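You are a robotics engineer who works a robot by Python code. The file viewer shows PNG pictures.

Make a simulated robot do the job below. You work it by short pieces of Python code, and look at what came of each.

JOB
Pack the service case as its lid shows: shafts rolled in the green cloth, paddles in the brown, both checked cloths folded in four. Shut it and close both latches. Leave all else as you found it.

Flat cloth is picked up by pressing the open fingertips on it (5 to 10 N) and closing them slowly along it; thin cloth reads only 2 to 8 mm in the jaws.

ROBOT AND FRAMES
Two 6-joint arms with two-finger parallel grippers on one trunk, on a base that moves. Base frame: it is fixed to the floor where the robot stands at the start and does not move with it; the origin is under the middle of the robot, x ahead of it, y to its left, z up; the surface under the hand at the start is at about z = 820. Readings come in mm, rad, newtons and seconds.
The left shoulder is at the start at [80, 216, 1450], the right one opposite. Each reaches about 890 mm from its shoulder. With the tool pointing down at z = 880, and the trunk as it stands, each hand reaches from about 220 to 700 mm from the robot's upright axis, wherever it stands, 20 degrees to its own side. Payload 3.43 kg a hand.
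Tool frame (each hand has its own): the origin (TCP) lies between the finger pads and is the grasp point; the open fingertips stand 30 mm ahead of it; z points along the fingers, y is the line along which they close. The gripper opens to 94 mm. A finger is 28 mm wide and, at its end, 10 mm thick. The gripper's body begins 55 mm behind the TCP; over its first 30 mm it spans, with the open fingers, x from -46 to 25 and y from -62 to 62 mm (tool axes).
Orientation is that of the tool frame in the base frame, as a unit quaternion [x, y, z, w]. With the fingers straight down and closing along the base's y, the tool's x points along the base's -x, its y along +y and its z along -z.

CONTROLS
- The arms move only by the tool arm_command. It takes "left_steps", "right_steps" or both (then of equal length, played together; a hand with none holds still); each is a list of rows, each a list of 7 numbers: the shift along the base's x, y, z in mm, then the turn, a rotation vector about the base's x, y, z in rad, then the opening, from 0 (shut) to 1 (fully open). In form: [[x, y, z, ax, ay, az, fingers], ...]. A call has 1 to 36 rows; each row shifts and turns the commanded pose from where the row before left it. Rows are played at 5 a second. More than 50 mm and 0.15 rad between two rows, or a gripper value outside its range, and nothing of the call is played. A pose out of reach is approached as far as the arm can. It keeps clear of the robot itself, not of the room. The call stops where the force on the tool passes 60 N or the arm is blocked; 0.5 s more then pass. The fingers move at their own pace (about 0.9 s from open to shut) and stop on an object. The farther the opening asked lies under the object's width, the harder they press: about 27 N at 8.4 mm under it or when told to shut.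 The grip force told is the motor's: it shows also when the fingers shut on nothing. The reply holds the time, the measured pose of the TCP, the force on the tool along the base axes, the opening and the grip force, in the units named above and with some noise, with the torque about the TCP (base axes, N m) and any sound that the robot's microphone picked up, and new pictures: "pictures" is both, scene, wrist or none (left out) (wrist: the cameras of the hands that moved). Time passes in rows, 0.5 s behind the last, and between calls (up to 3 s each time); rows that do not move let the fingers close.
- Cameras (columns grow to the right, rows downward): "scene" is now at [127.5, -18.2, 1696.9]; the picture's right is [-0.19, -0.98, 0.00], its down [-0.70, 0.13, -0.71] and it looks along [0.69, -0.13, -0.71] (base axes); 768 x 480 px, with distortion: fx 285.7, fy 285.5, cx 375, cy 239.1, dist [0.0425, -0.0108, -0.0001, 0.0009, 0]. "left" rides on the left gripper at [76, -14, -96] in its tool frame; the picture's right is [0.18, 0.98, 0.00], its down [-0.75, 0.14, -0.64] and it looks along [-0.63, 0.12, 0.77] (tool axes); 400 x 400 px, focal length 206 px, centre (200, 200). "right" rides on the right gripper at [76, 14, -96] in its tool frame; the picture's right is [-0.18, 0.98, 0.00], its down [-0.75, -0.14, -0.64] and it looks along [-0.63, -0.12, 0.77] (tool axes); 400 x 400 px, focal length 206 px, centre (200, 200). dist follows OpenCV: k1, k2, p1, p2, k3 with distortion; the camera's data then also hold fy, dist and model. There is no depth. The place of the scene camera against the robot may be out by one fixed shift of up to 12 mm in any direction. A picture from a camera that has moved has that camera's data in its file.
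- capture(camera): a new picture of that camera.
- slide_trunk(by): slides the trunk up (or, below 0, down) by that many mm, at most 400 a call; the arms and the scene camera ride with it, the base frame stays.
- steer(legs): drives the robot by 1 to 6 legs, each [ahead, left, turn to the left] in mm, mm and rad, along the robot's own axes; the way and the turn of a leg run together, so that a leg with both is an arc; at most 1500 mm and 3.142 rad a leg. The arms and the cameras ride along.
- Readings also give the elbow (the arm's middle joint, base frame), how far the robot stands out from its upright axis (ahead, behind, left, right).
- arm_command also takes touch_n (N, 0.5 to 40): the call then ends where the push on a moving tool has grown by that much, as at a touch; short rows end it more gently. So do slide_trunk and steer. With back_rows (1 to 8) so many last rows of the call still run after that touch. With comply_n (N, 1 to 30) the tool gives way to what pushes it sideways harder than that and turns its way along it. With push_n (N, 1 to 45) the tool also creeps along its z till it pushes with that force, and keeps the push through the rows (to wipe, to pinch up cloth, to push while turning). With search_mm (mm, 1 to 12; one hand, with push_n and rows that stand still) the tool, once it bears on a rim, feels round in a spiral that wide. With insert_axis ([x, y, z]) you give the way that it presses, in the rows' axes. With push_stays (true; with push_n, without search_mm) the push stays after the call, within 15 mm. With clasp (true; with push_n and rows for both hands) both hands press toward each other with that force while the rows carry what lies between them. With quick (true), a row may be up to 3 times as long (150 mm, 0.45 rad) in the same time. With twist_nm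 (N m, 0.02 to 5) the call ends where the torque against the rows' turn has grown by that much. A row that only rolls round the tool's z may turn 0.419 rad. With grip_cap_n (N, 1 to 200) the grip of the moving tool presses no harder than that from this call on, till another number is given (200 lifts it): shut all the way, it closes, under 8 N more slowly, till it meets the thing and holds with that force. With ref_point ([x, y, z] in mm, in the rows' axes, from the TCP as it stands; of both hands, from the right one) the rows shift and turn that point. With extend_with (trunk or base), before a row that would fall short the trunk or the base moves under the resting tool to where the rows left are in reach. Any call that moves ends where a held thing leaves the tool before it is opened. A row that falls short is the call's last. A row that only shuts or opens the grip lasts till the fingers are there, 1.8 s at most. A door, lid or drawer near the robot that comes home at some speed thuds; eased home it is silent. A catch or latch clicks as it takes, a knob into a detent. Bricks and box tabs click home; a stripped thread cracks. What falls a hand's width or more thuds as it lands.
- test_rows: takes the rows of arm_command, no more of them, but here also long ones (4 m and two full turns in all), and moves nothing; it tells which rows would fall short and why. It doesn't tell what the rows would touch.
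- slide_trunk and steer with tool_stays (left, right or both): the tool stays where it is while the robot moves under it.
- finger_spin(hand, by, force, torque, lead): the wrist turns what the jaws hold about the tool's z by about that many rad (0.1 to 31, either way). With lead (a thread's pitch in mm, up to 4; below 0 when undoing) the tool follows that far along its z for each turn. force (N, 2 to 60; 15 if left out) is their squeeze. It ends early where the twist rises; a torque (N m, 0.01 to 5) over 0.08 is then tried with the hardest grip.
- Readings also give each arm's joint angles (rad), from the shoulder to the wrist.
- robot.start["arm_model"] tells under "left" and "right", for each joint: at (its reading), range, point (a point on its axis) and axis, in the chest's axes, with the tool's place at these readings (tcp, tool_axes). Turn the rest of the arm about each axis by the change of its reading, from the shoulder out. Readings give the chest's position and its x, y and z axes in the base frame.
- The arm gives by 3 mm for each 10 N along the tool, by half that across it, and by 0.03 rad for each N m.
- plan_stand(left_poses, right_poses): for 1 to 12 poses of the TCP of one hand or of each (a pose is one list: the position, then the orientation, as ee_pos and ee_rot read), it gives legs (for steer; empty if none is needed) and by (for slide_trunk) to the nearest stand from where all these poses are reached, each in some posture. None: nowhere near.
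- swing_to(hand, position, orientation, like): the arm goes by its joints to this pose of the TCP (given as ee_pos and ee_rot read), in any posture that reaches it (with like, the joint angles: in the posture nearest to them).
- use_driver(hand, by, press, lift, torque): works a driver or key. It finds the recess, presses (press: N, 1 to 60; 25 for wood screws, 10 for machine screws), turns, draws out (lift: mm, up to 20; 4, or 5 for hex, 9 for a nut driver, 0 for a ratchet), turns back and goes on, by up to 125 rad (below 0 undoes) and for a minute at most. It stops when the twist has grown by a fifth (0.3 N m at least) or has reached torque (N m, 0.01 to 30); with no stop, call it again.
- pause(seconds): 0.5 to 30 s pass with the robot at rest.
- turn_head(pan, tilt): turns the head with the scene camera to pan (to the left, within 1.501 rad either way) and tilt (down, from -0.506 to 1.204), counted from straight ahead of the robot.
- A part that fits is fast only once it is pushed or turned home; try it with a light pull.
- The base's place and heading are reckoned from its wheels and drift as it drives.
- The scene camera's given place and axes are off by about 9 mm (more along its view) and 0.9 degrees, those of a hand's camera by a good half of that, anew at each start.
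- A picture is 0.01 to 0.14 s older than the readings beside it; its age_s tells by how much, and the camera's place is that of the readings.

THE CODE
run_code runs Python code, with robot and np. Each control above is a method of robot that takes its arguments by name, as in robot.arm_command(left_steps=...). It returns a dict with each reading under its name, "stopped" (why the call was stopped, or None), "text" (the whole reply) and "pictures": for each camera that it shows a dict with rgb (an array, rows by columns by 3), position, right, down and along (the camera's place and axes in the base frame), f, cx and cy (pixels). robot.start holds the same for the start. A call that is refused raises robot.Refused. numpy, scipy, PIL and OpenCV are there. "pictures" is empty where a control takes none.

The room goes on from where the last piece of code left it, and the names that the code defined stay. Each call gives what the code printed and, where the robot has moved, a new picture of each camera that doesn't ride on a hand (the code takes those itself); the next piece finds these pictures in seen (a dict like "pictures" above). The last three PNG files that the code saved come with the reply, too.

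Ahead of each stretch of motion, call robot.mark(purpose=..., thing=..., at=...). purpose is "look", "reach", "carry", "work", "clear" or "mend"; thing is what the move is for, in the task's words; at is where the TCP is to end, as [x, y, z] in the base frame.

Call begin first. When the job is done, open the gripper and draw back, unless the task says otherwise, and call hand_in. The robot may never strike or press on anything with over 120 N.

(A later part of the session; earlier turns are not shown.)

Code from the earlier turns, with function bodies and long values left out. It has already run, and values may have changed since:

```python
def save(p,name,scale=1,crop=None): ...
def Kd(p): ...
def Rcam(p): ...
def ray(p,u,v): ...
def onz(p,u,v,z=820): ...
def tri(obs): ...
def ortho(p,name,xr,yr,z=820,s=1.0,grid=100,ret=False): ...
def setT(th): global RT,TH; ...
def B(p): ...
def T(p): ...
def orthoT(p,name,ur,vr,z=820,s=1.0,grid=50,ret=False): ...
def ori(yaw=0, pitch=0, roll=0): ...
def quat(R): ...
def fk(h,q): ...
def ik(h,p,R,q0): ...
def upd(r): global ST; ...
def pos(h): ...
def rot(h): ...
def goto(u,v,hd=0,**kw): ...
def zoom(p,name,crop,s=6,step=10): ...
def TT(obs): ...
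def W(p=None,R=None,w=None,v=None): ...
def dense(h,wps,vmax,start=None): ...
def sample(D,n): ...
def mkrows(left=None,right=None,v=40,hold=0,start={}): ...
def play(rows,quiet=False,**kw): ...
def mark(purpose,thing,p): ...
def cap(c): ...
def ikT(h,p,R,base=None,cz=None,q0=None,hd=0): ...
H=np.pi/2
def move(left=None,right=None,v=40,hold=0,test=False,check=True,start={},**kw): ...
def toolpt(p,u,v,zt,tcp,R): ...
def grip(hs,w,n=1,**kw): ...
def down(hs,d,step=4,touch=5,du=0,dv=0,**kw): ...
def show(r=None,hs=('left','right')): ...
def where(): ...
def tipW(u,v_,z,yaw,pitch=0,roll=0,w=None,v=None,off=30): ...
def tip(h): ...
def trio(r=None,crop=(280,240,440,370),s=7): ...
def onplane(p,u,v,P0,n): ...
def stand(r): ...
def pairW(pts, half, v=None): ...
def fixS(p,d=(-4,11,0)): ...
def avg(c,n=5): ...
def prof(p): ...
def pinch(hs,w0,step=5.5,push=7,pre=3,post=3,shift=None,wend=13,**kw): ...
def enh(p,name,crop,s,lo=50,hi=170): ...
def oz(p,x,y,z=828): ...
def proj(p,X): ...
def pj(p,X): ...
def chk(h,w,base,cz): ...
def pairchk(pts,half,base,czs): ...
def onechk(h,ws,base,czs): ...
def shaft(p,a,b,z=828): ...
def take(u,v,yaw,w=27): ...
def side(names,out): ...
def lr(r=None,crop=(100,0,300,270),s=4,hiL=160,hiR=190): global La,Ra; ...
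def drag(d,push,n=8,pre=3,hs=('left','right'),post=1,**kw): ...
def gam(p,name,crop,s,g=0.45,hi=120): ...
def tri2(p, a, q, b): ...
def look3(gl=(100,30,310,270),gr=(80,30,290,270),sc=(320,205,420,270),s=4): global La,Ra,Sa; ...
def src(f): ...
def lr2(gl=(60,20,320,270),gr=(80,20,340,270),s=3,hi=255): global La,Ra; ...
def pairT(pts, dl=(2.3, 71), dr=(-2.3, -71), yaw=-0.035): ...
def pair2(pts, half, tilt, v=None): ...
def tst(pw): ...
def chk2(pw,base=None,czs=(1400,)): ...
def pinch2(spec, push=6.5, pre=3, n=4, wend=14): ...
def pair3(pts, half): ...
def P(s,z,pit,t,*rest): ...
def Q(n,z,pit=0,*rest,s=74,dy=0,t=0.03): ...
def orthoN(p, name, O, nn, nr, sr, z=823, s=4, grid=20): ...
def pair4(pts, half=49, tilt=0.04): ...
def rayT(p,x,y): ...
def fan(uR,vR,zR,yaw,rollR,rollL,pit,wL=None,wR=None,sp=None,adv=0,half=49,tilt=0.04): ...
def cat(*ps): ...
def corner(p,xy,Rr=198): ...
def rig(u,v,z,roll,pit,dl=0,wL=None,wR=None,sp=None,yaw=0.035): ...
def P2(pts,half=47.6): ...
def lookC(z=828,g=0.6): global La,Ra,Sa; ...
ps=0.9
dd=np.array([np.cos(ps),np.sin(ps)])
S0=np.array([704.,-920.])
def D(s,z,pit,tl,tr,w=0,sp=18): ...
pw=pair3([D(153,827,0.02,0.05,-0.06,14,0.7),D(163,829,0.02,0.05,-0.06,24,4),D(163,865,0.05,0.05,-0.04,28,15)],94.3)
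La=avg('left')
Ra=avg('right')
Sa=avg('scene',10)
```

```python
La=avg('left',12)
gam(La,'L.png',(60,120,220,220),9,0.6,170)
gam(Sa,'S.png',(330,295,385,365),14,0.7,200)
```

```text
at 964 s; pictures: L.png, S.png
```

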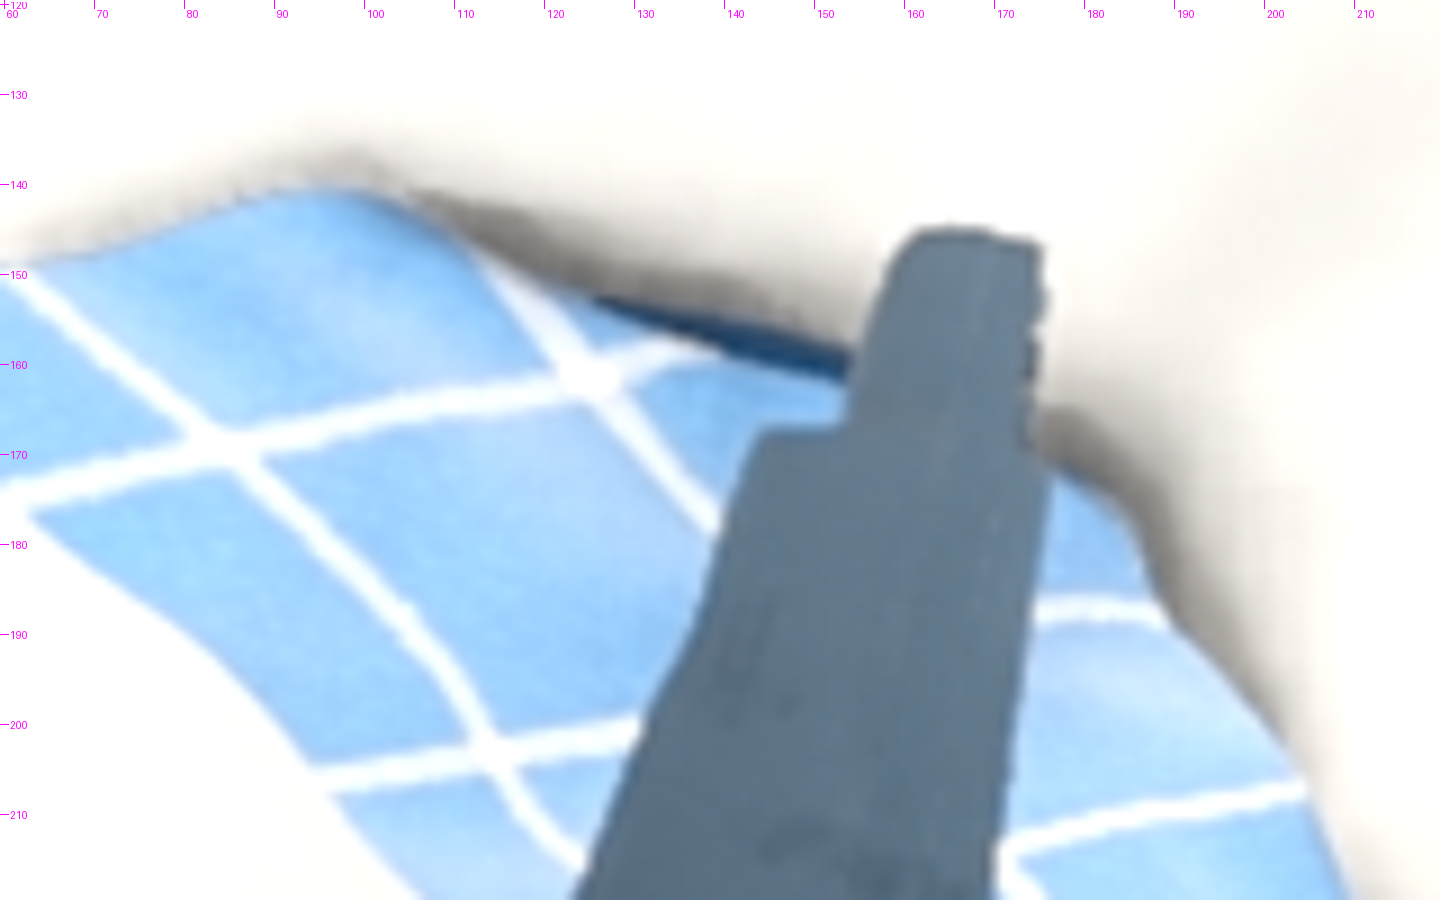

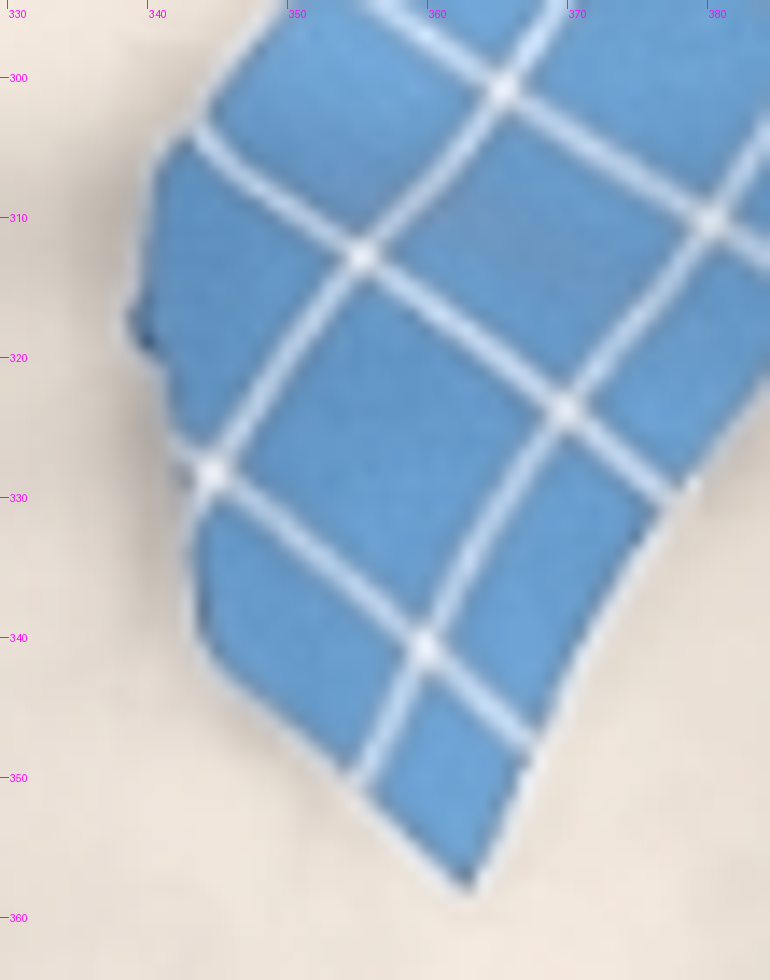

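```python
p2=0.97; nn=np.array([np.cos(p2),np.sin(p2)]); ee=np.array([nn[1],-nn[0]]); O=np.array([724.,-898.])
orthoN(fixS(Sa),'S.png',O,nn,(-30,170),(-170,170),822,4,20)
orthoN(La,'L.png',O,nn,(-30,170),(-170,0),822,4,20);orthoN(Ra,'R.png',O,nn,(-30,170),(0,170),822,4,20);side(['L.png','R.png'],'O.png')
def Z(n,z,pit,tl=0,tr=0,w=0,sp=20,s=0,dy=0):
    q=O+n*nn+s*ee; return (q[0],q[1],z,p2+dy,pit,(tl,tr),w,sp)
pw=pair3([Z(0,822,0.03),Z(90,940,0.15,0.05),Z(90,1040,0.3,0.15),Z(60,1110,0.45,0.25),Z(140,945,0.1,0.05)],112)
print(tst(pw));chk2(pw,None,(1460,))
```

```text
left hand would fall short: row 3, 4, 5 (row 3: joint 5 at its end (1 is at the shoulder); short by 7.0 mm and 0.0 rad; another posture of the arm reaches the last pose; with extend_with the robot looks for a place from which the rows are in reach)
1460  0.0(1.65,-1.56,0.02)  0.0(1.14,-1.44,-2.29) |  0.0(2.01,-1.85,-0.22)  0.0(1.31,-1.64,-2.20) |  3.9(2.29,-2.01,-0.26)  0.0(1.63,-1.82,-2.18) | 20.6(2.46,-2.01,-0.26)  0.0(1.90,-1.94,-2.17) |  0.0(1.98,-1.86,-0.38)  0.0(1.04,-1.58,-2.14)
at 964 s; pictures: scene, S.png, O.png
```

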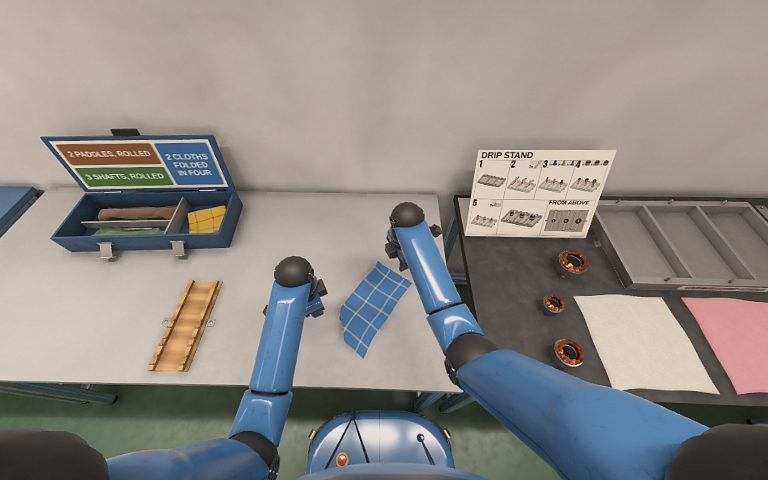

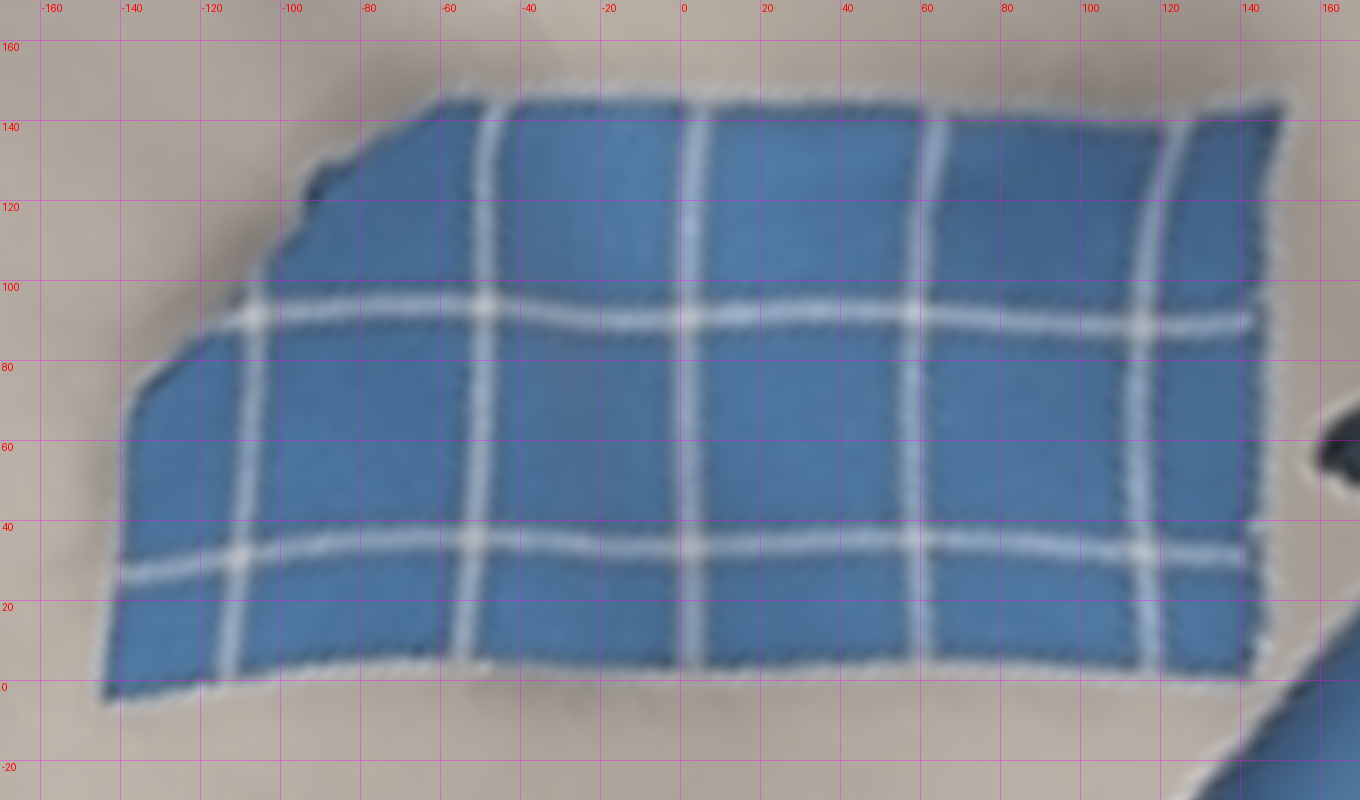

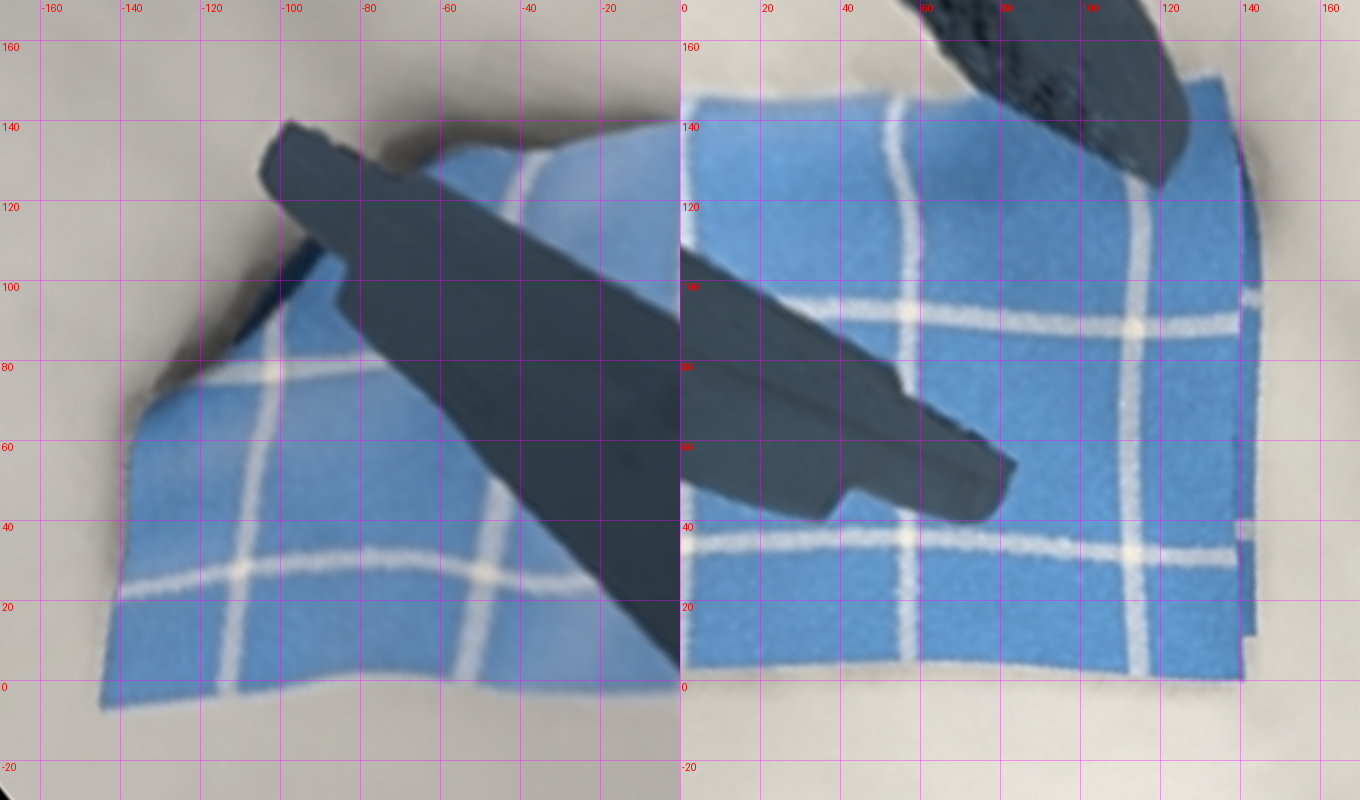

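```python
dy=0.0134
pw=pair3([Z(4,870,0.05,0.04,0,32,40,dy=dy),Z(2.5,832,0.03,0.02,0,32,18,dy=-dy)],112)
print(tst(pw))
mark('mend','checked cloths',pw['right'][-1]['p'])
r=move(**pw)
La=avg('left');Ra=avg('right')
gam(La,'L.png',(80,50,330,270),3,0.9,255);gam(Ra,'R.png',(70,50,320,270),3,0.9,255);side(['L.png','R.png'],'LR.png')
orthoN(La,'L.png',O,nn,(-30,70),(-170,-60),822,6,10);orthoN(Ra,'R.png',O,nn,(-30,70),(60,170),822,6,10);side(['L.png','R.png'],'O.png')
for h in('left','right'): t=np.array(tip(h))[:2]-O; print(h,t@nn,t@ee)
```

```text
every row is in reach
left uvz [ 632.7 -832.2  861.9] z [ 0.04  0.02 -1.  ] y [0.58 0.82 0.04] F [-0.3  1.4  1.3] w 33.2 g 0.0 q [-0.62 -0.1   0.    1.69 -0.04 -1.57 -0.  ]
right uvz [ 816.8 -960.2  861.9] z [ 0.02  0.03 -1.  ] y [-0.58 -0.82 -0.03] F [ 0.9 -0.3  0.7] w 32.5 g 0.0 q [-0.25  0.32  0.    1.18  0.02 -1.47 -2.27]
left 3.7357337321661213 -111.91553064090839
right 2.131275188145452 111.7855343905348
at 966 s; pictures: scene, LR.png, O.png
```

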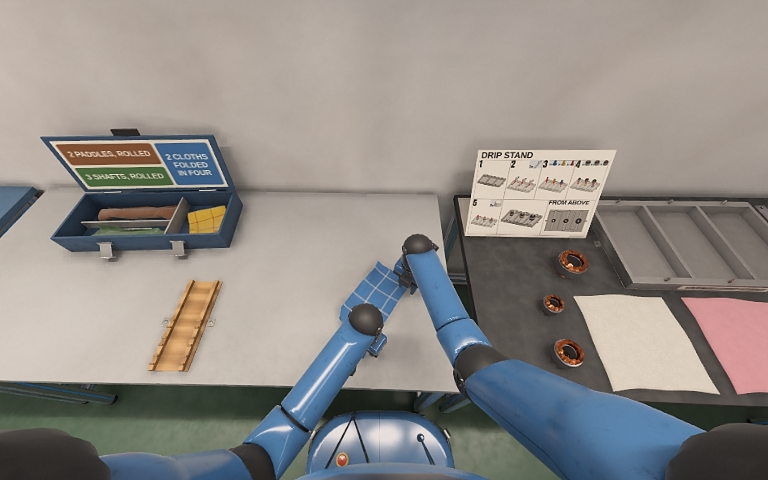

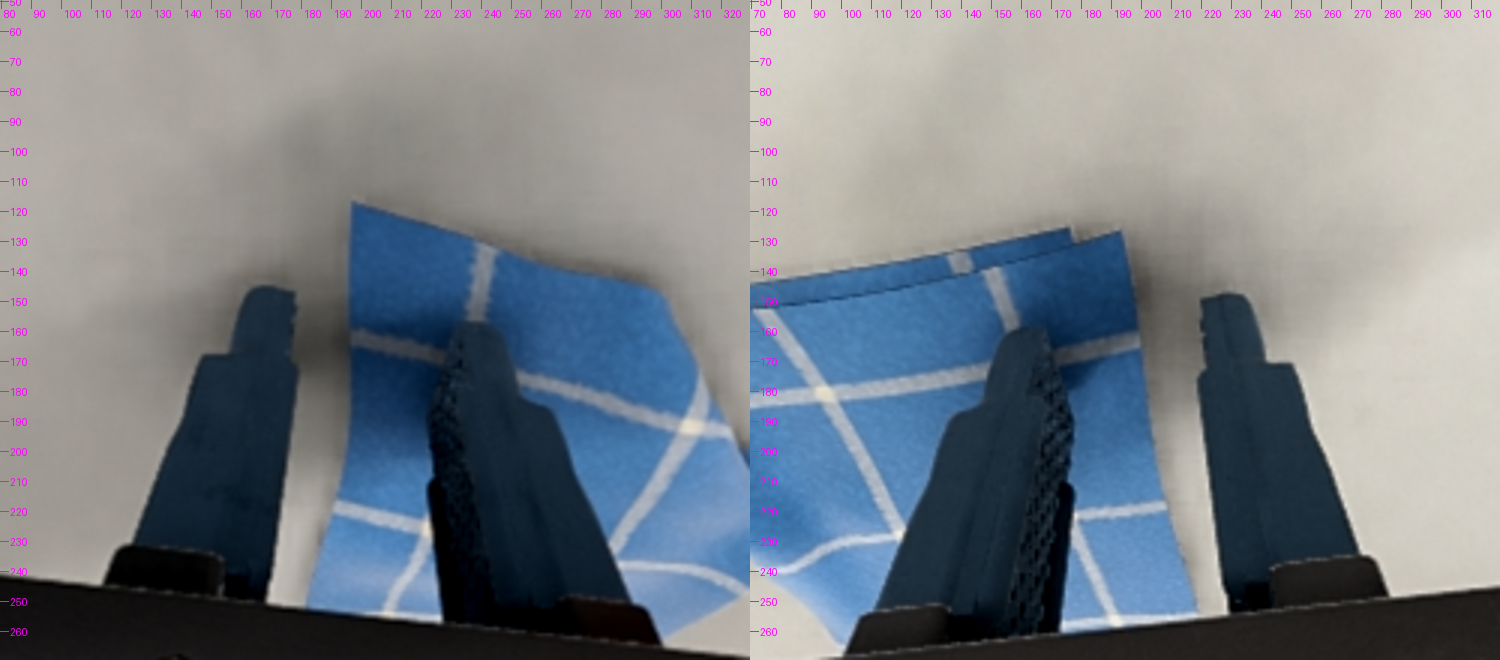

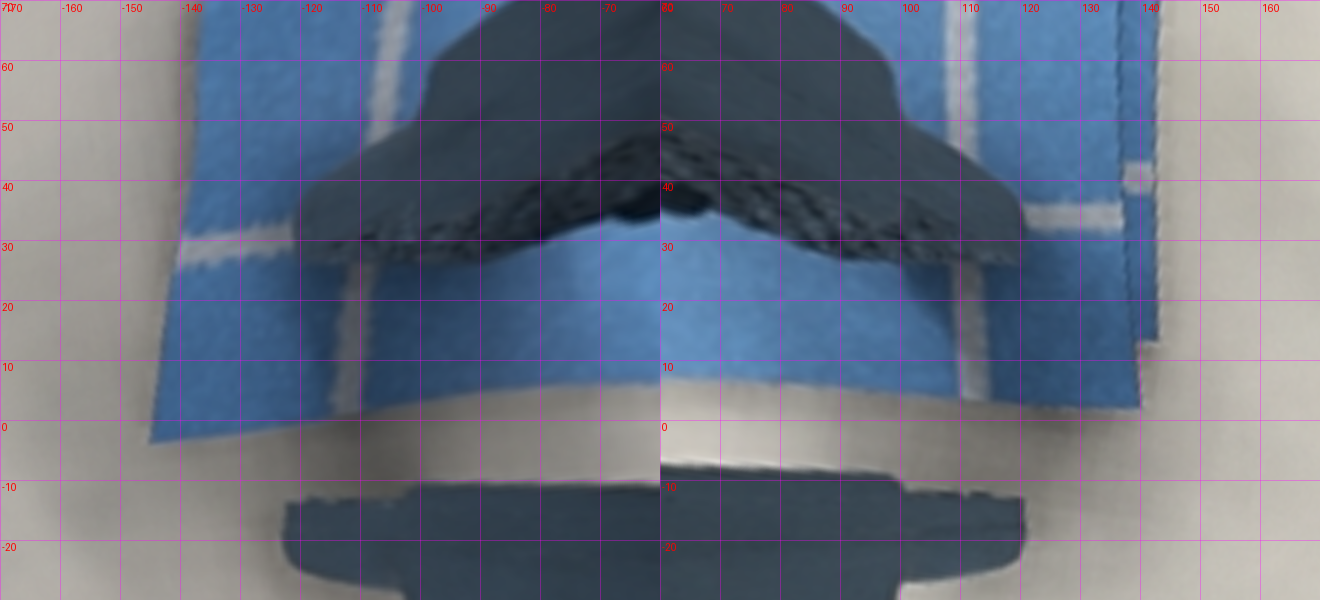

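```python
r=down(['left','right'],12,step=3,touch=5)
sh=tuple(15*nn)
r=pinch2({'left':(32.5,sh),'right':(32.5,sh)},push=6,n=4)
pw=pair3([Z(20,834,0.03,0.02,0,0,7),Z(42,875,0.08,0.03,0,0,15)],111.5)
r=move(**pw)
La=avg('left');Ra=avg('right')
gam(La,'L.png',(80,50,380,270),3,0.9,255);gam(Ra,'R.png',(20,50,320,270),3,0.9,255);side(['L.png','R.png'],'LR.png')
```

```text
STOPPED: stopped in row 4 (right hand): the force on the tool changed by as much as was asked; the commanded pose now lies on the row's line, as far along as the tool go
left uvz [ 632.3 -832.3  851.7] z [ 0.04  0.02 -1.  ] y [0.58 0.82 0.04] F [ 0.  -2.2  0.9] w 33.6 g 0.1 q [-0.62 -0.09  0.    1.66 -0.04 -1.54  0.  ]
right uvz [ 816.4 -960.1  852.3] z [ 0.02  0.03 -1.  ] y [-0.58 -0.81 -0.03] F [-1.8 -2.2  1.4] w 32.5 g 0.1 q [-0.25  0.32  0.    1.14  0.02 -1.43 -2.27]
left uvz [ 640.9 -820.9  851.8] z [ 0.04  0.02 -1.  ] y [0.58 0.82 0.04] F [-1.6 -1.1  3.7] w 2.1 g 8.5 q [-0.57 -0.09  0.    1.65 -0.04 -1.54 -0.04]
right uvz [ 824.9 -948.7  854.5] z [ 0.02  0.03 -1.  ] y [-0.58 -0.81 -0.04] F [-3.3 -3.3 10. ] w 1.8 g 27.2 q [-0.27  0.36  0.    1.08  0.02 -1.42 -2.25]
left uvz [ 653.8 -800.7  901.8] z [ 0.07  0.05 -1.  ] y [0.56 0.82 0.08] F [-0.1 -2.  -1.7] w 2.1 g 8.0 q [-0.53 -0.1   0.    1.82 -0.08 -1.69 -0.09]
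right uvz [ 838.5 -928.4  899.8] z [ 0.04  0.06 -1.  ] y [-0.56 -0.82 -0.07] F [-3.7  0.5 -0.9] w 1.8 g 27.0 q [-0.29  0.38  0.    1.2   0.04 -1.53 -2.25]
at 974 s; pictures: scene, LR.png
```

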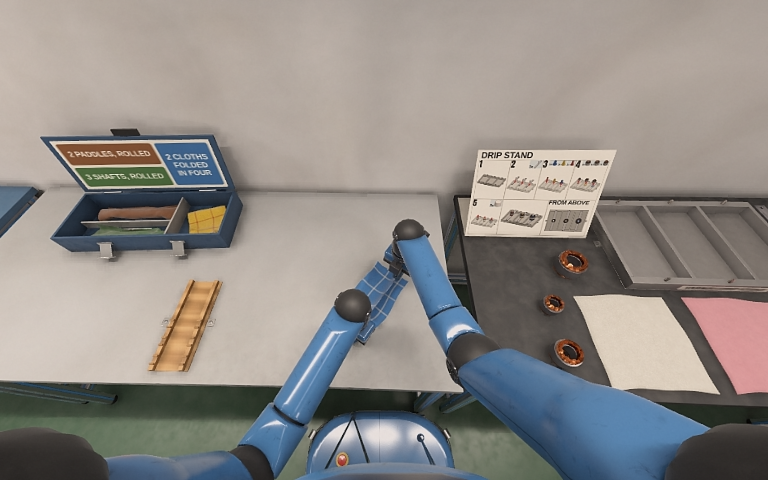

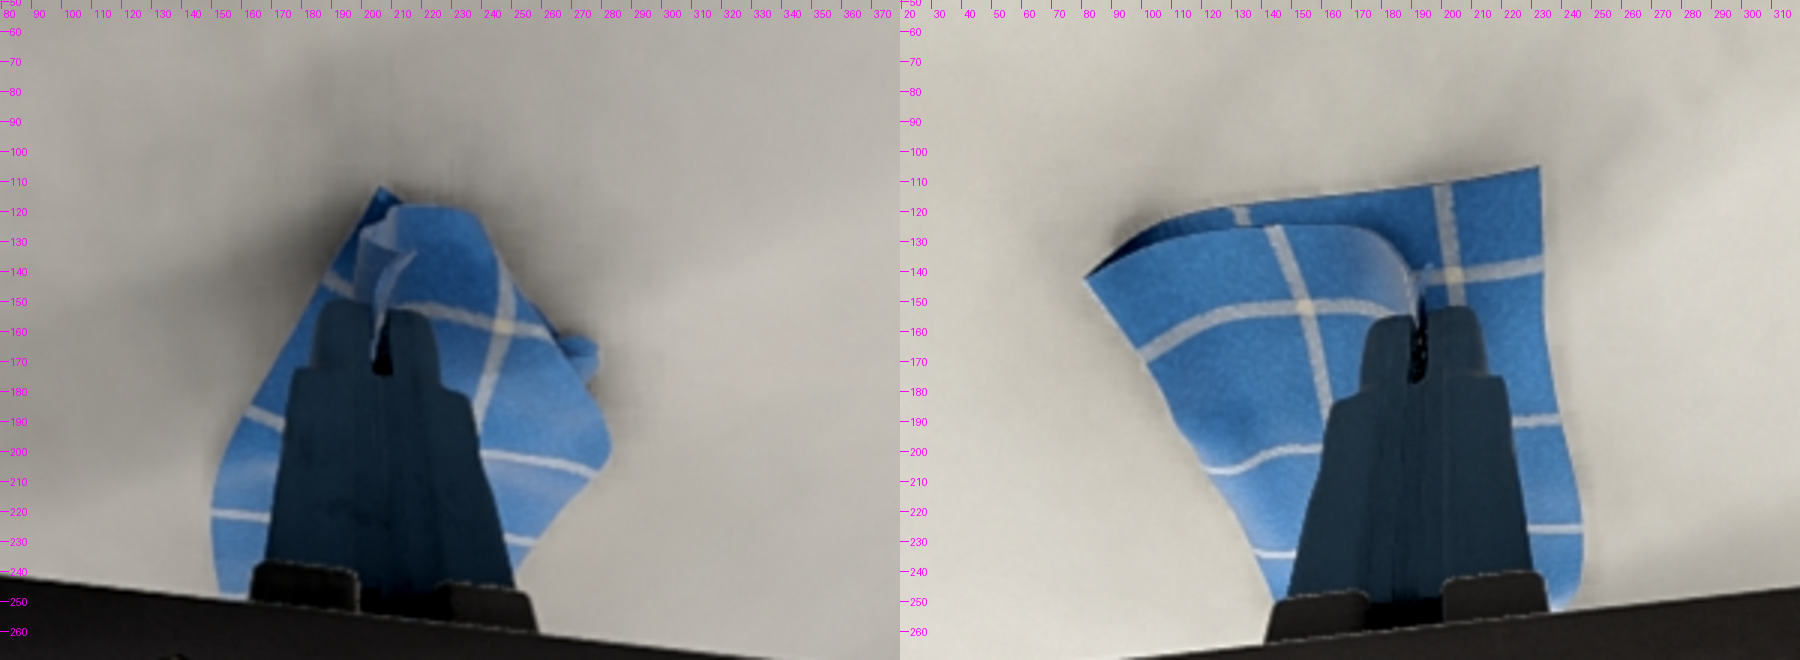

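```python
pw=pair3([Z(95,945,0.2,0.06,0,0,25),Z(120,1050,0.45,0.15,0,0,25)],111.5)
print(tst(pw))
r=move(**pw)
La=avg('left');Ra=avg('right');Sa=avg('scene',8)
gam(La,'L.png',(40,10,340,270),3,0.9,255);gam(Ra,'R.png',(60,10,360,270),3,0.9,255);side(['L.png','R.png'],'LR.png')
enh(Sa,'S.png',(300,240,460,380),6,10,220)
```

```text
every row is in reach
left uvz [ 688.9 -744.6 1076.9] z [ 0.36  0.27 -0.89] y [0.51 0.74 0.44] F [-0.8 -3.2 -0.6] w 2.1 g 8.0 q [-0.54 -0.06  0.    2.28 -0.48 -1.98 -0.35]
right uvz [ 877.3 -873.5 1076.9] z [ 0.24  0.36 -0.9 ] y [-0.51 -0.74 -0.44] F [-2.9  0.3  0.1] w 1.8 g 26.7 q [-0.28  0.43  0.    1.63  0.29 -1.7  -2.17]
at 977 s; pictures: scene, LR.png, S.png
```

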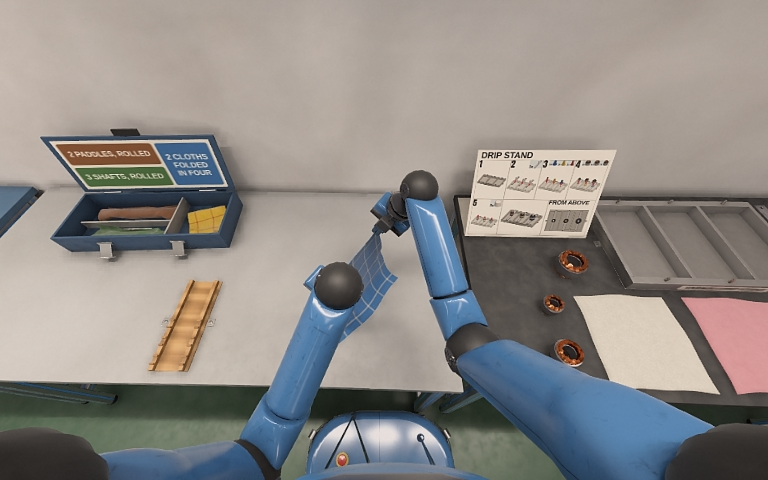

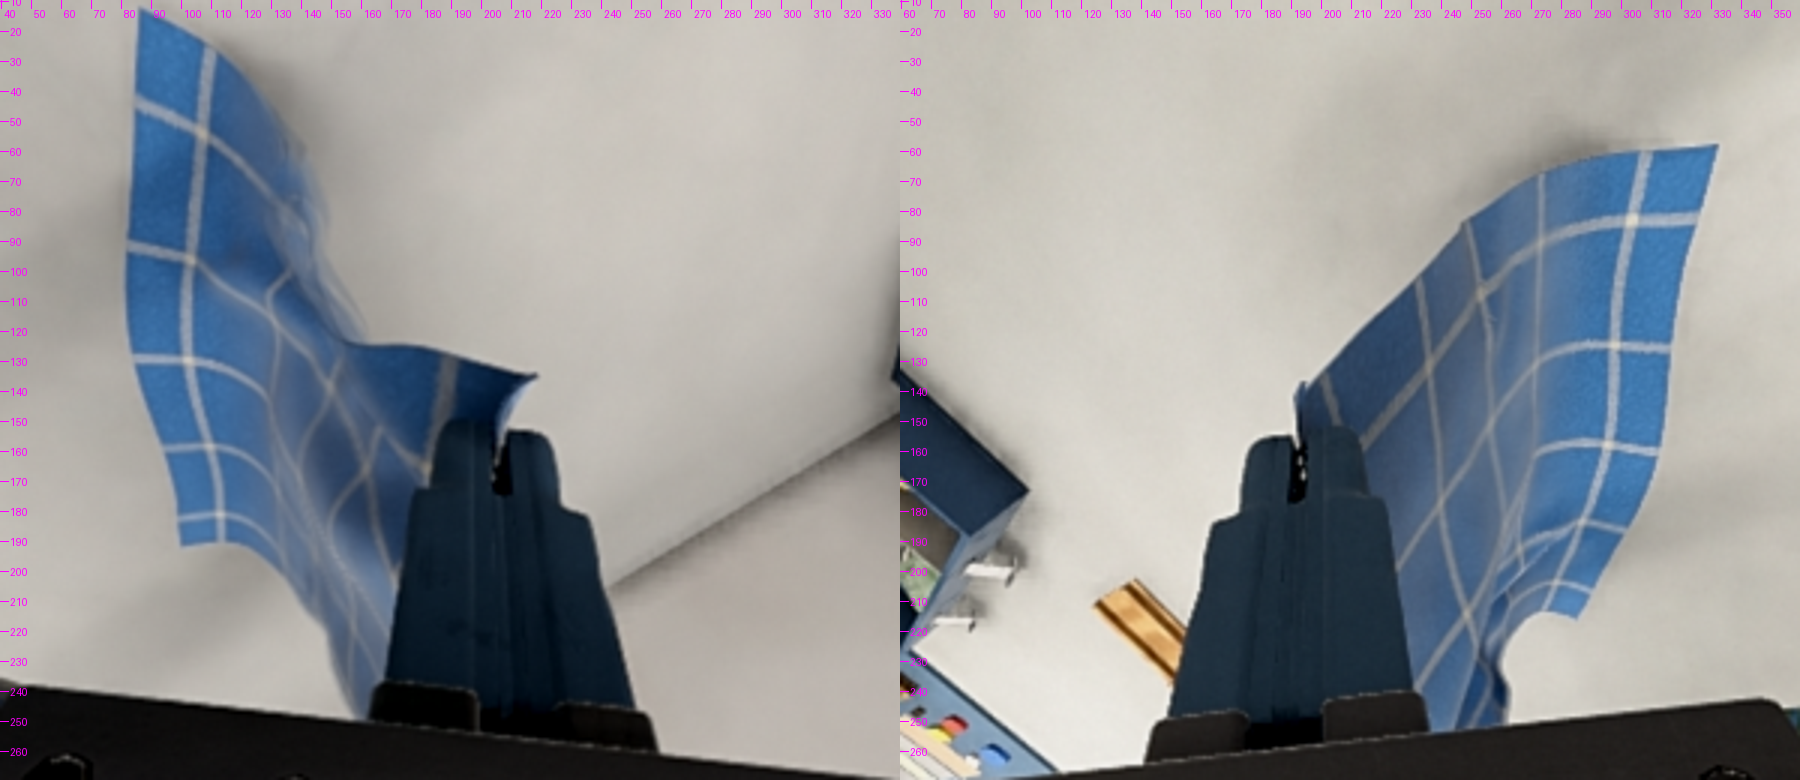

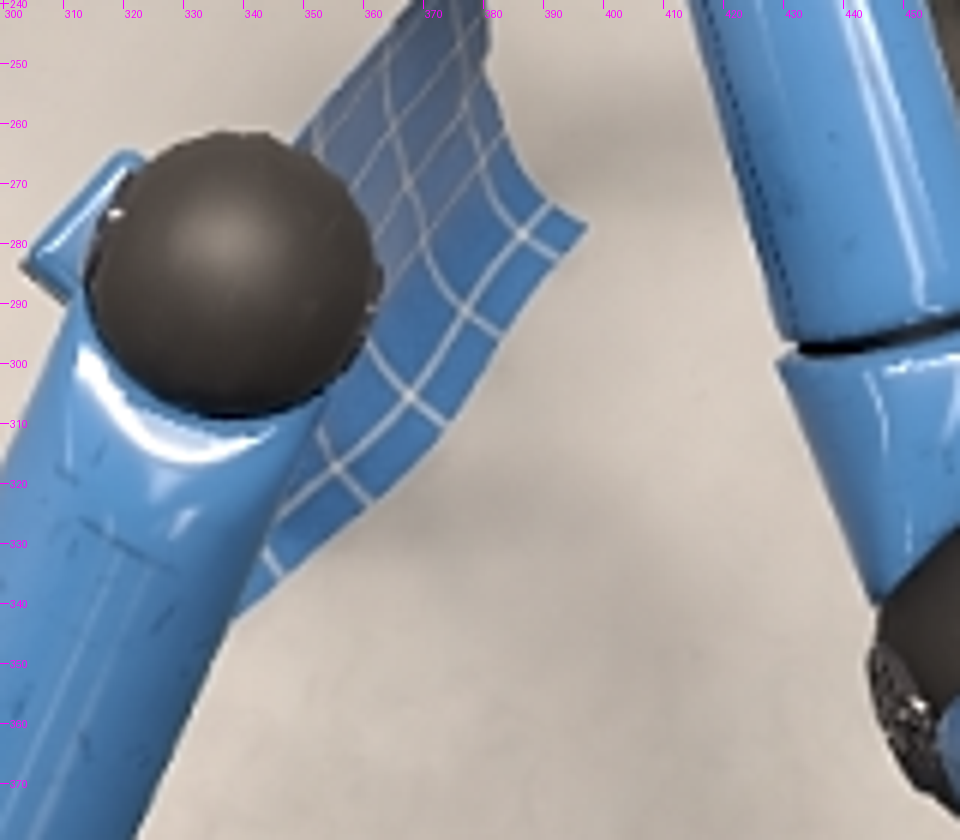

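```python
La=avg('left',8);Ra=avg('right',8)
orthoN(La,'L.png',O,nn,(0,200),(-170,170),821.5,3,20);orthoN(Ra,'R.png',O,nn,(0,200),(-170,170),821.5,3,20);side(['L.png','R.png'],'O.png')
gam(La,'L.png',(70,0,230,200),6,0.8,200)
```

```text
at 977 s; pictures: L.png
```

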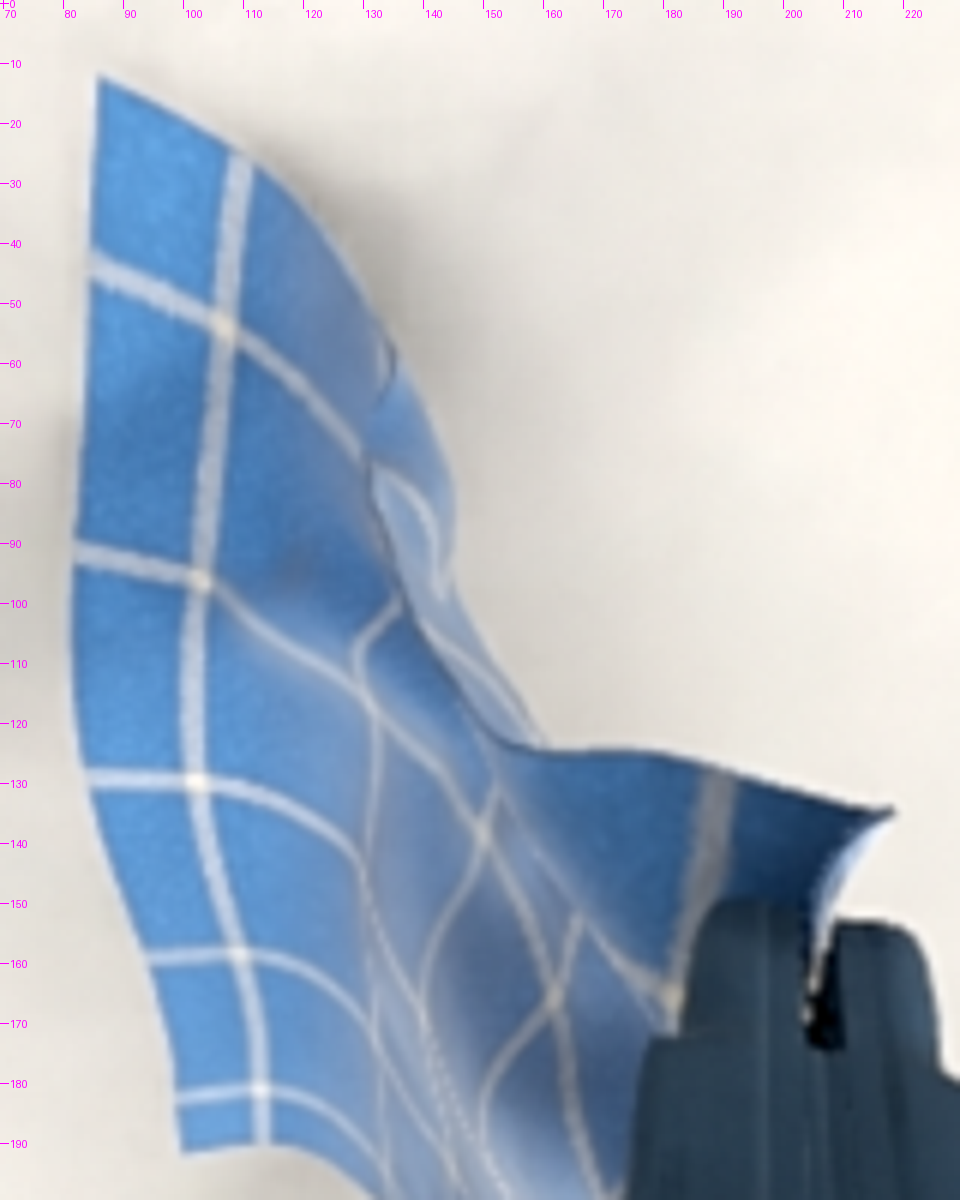

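```python
for n,s,pit,tl in[(110,30,0.6,0.15),(110,30,0.7,0.15),(100,50,0.65,0.2),(60,50,0.7,0.2)]:
    pw=pair3([Z(n,1108,pit,tl,0,0,20,s=s)],111.5); print(n,s,pit,tst(pw)[:90]); chk2(pw,None,(1460,))
pw=pair3([Z(200,945,0.1,0.03,-0.08,s=30),Z(180,945,0.1,0.03,-0.08,s=30),Z(60,826,0.0,0.02,-0.03,s=30),Z(190,826,0.0,0.02,-0.08,s=30)],111.5);chk2(pw,None,(1460,))
from IPython.display import display
```

```text
110 30 0.6 left hand would fall short: row 1 (row 1: joint 5 at its end (1 is at the shoulder); short
1460 13.7(2.28,-2.01,-0.40)  0.0(1.74,-1.72,-2.20)
110 30 0.7 left hand would fall short: row 1 (row 1: joint 5 at its end (1 is at the shoulder); short
1460  6.0(2.24,-2.01,-0.40)  0.0(1.77,-1.64,-2.22)
100 50 0.65 every row is in reach
1460  2.7(2.22,-2.01,-0.38)  0.0(1.73,-1.68,-2.25)
60 50 0.7 left hand would fall short: row 1 (row 1: joint 5 at its end (1 is at the shoulder); short
1460  9.7(2.19,-2.01,-0.30)  0.0(1.84,-1.70,-2.29)
1460  0.0(1.80,-1.85,-0.49)  0.0(0.47,-1.27,-2.10) |  0.0(1.83,-1.86,-0.45)  0.0(0.72,-1.39,-2.12) |  0.0(1.57,-1.55,-0.17)  0.0(0.73,-1.30,-2.23) |  0.0(1.42,-1.53,-0.50) 48.0(0.22,-0.91,-2.06)
Traceback (most recent call last):
  File "code280", line 4, in <module>
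    from IPython.display import display
ModuleNotFoundError: No module named 'IPython'
at 977 s; pictures: scene
```

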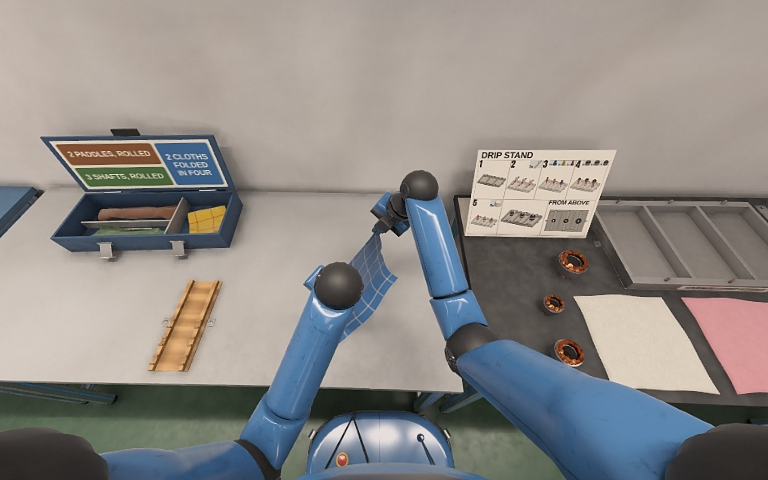

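```python
orthoN(La,'A.png',O,nn,(0,200),(-170,170),821.5,3,20);orthoN(Ra,'Bb.png',O,nn,(0,200),(-170,170),821.5,3,20)
```

```text
at 977 s; pictures: A.png, Bb.png
```

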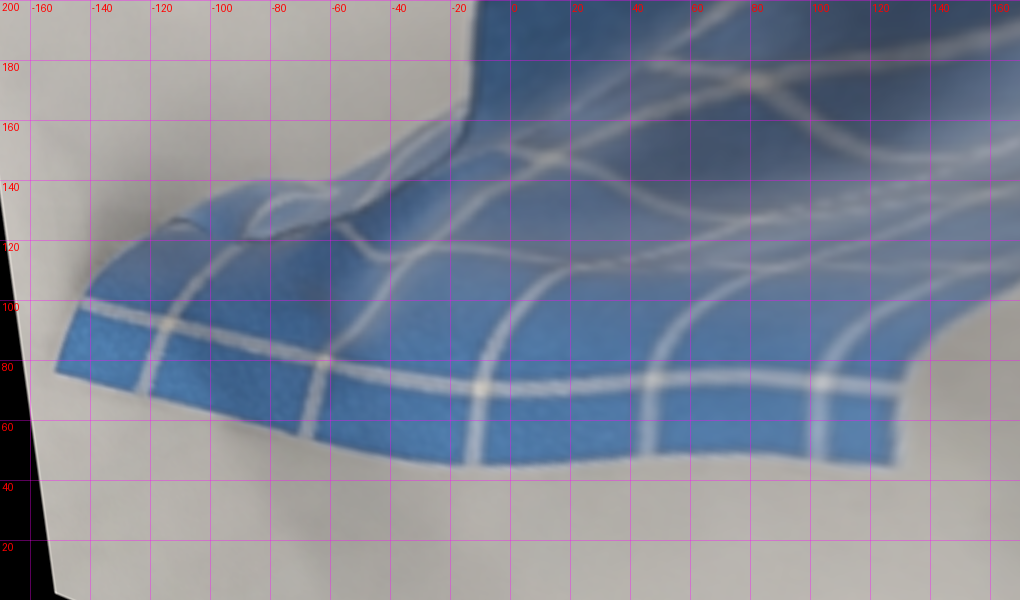

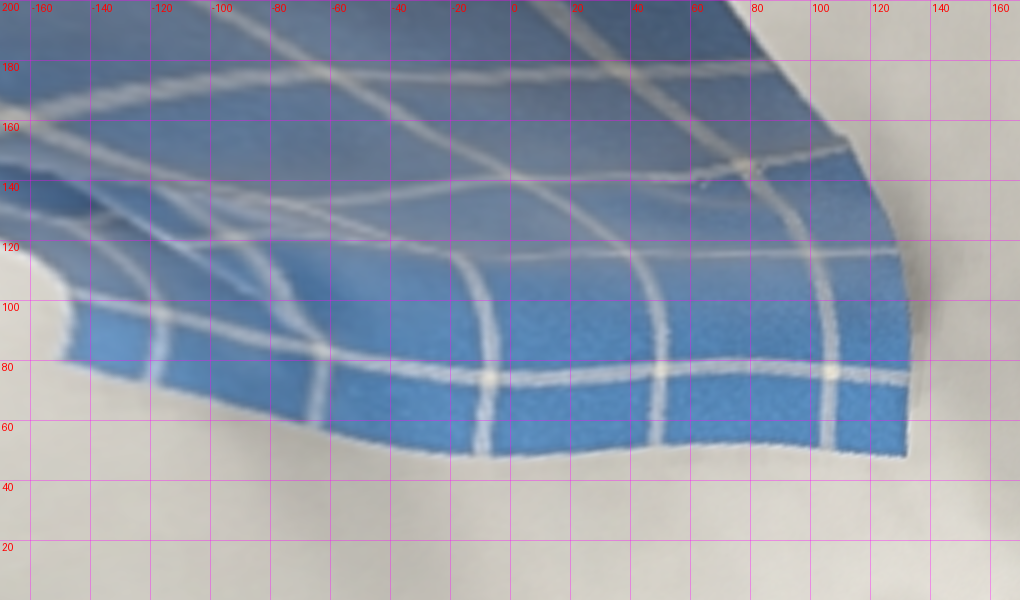

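```python
pw=pair3([Z(115,1106,0.68,0.2,0,0,20,s=45)],111.5)
print(tst(pw))
r=move(**pw)
La=avg('left');Ra=avg('right');Sa=avg('scene',8)
gam(La,'L.png',(20,10,320,270),3,0.8,220);gam(Ra,'R.png',(80,10,380,270),3,0.8,220);side(['L.png','R.png'],'LR.png')
enh(Sa,'S.png',(300,220,460,360),6,10,220)
```

```text
every row is in reach
left uvz [ 719.3 -777.  1128.8] z [ 0.51  0.4  -0.76] y [0.44 0.64 0.63] F [-0.9 -4.6 -1.4] w 2.1 g 8.5 q [-0.7   0.07  0.    2.23 -0.76 -1.98 -0.41]
right uvz [ 907.2 -906.8 1129.1] z [ 0.35  0.52 -0.78] y [-0.44 -0.64 -0.63] F [-2.1 -1.2 -0.5] w 1.8 g 26.5 q [-0.15  0.44  0.    1.7   0.48 -1.64 -2.24]
at 981 s; pictures: scene, LR.png, S.png
```

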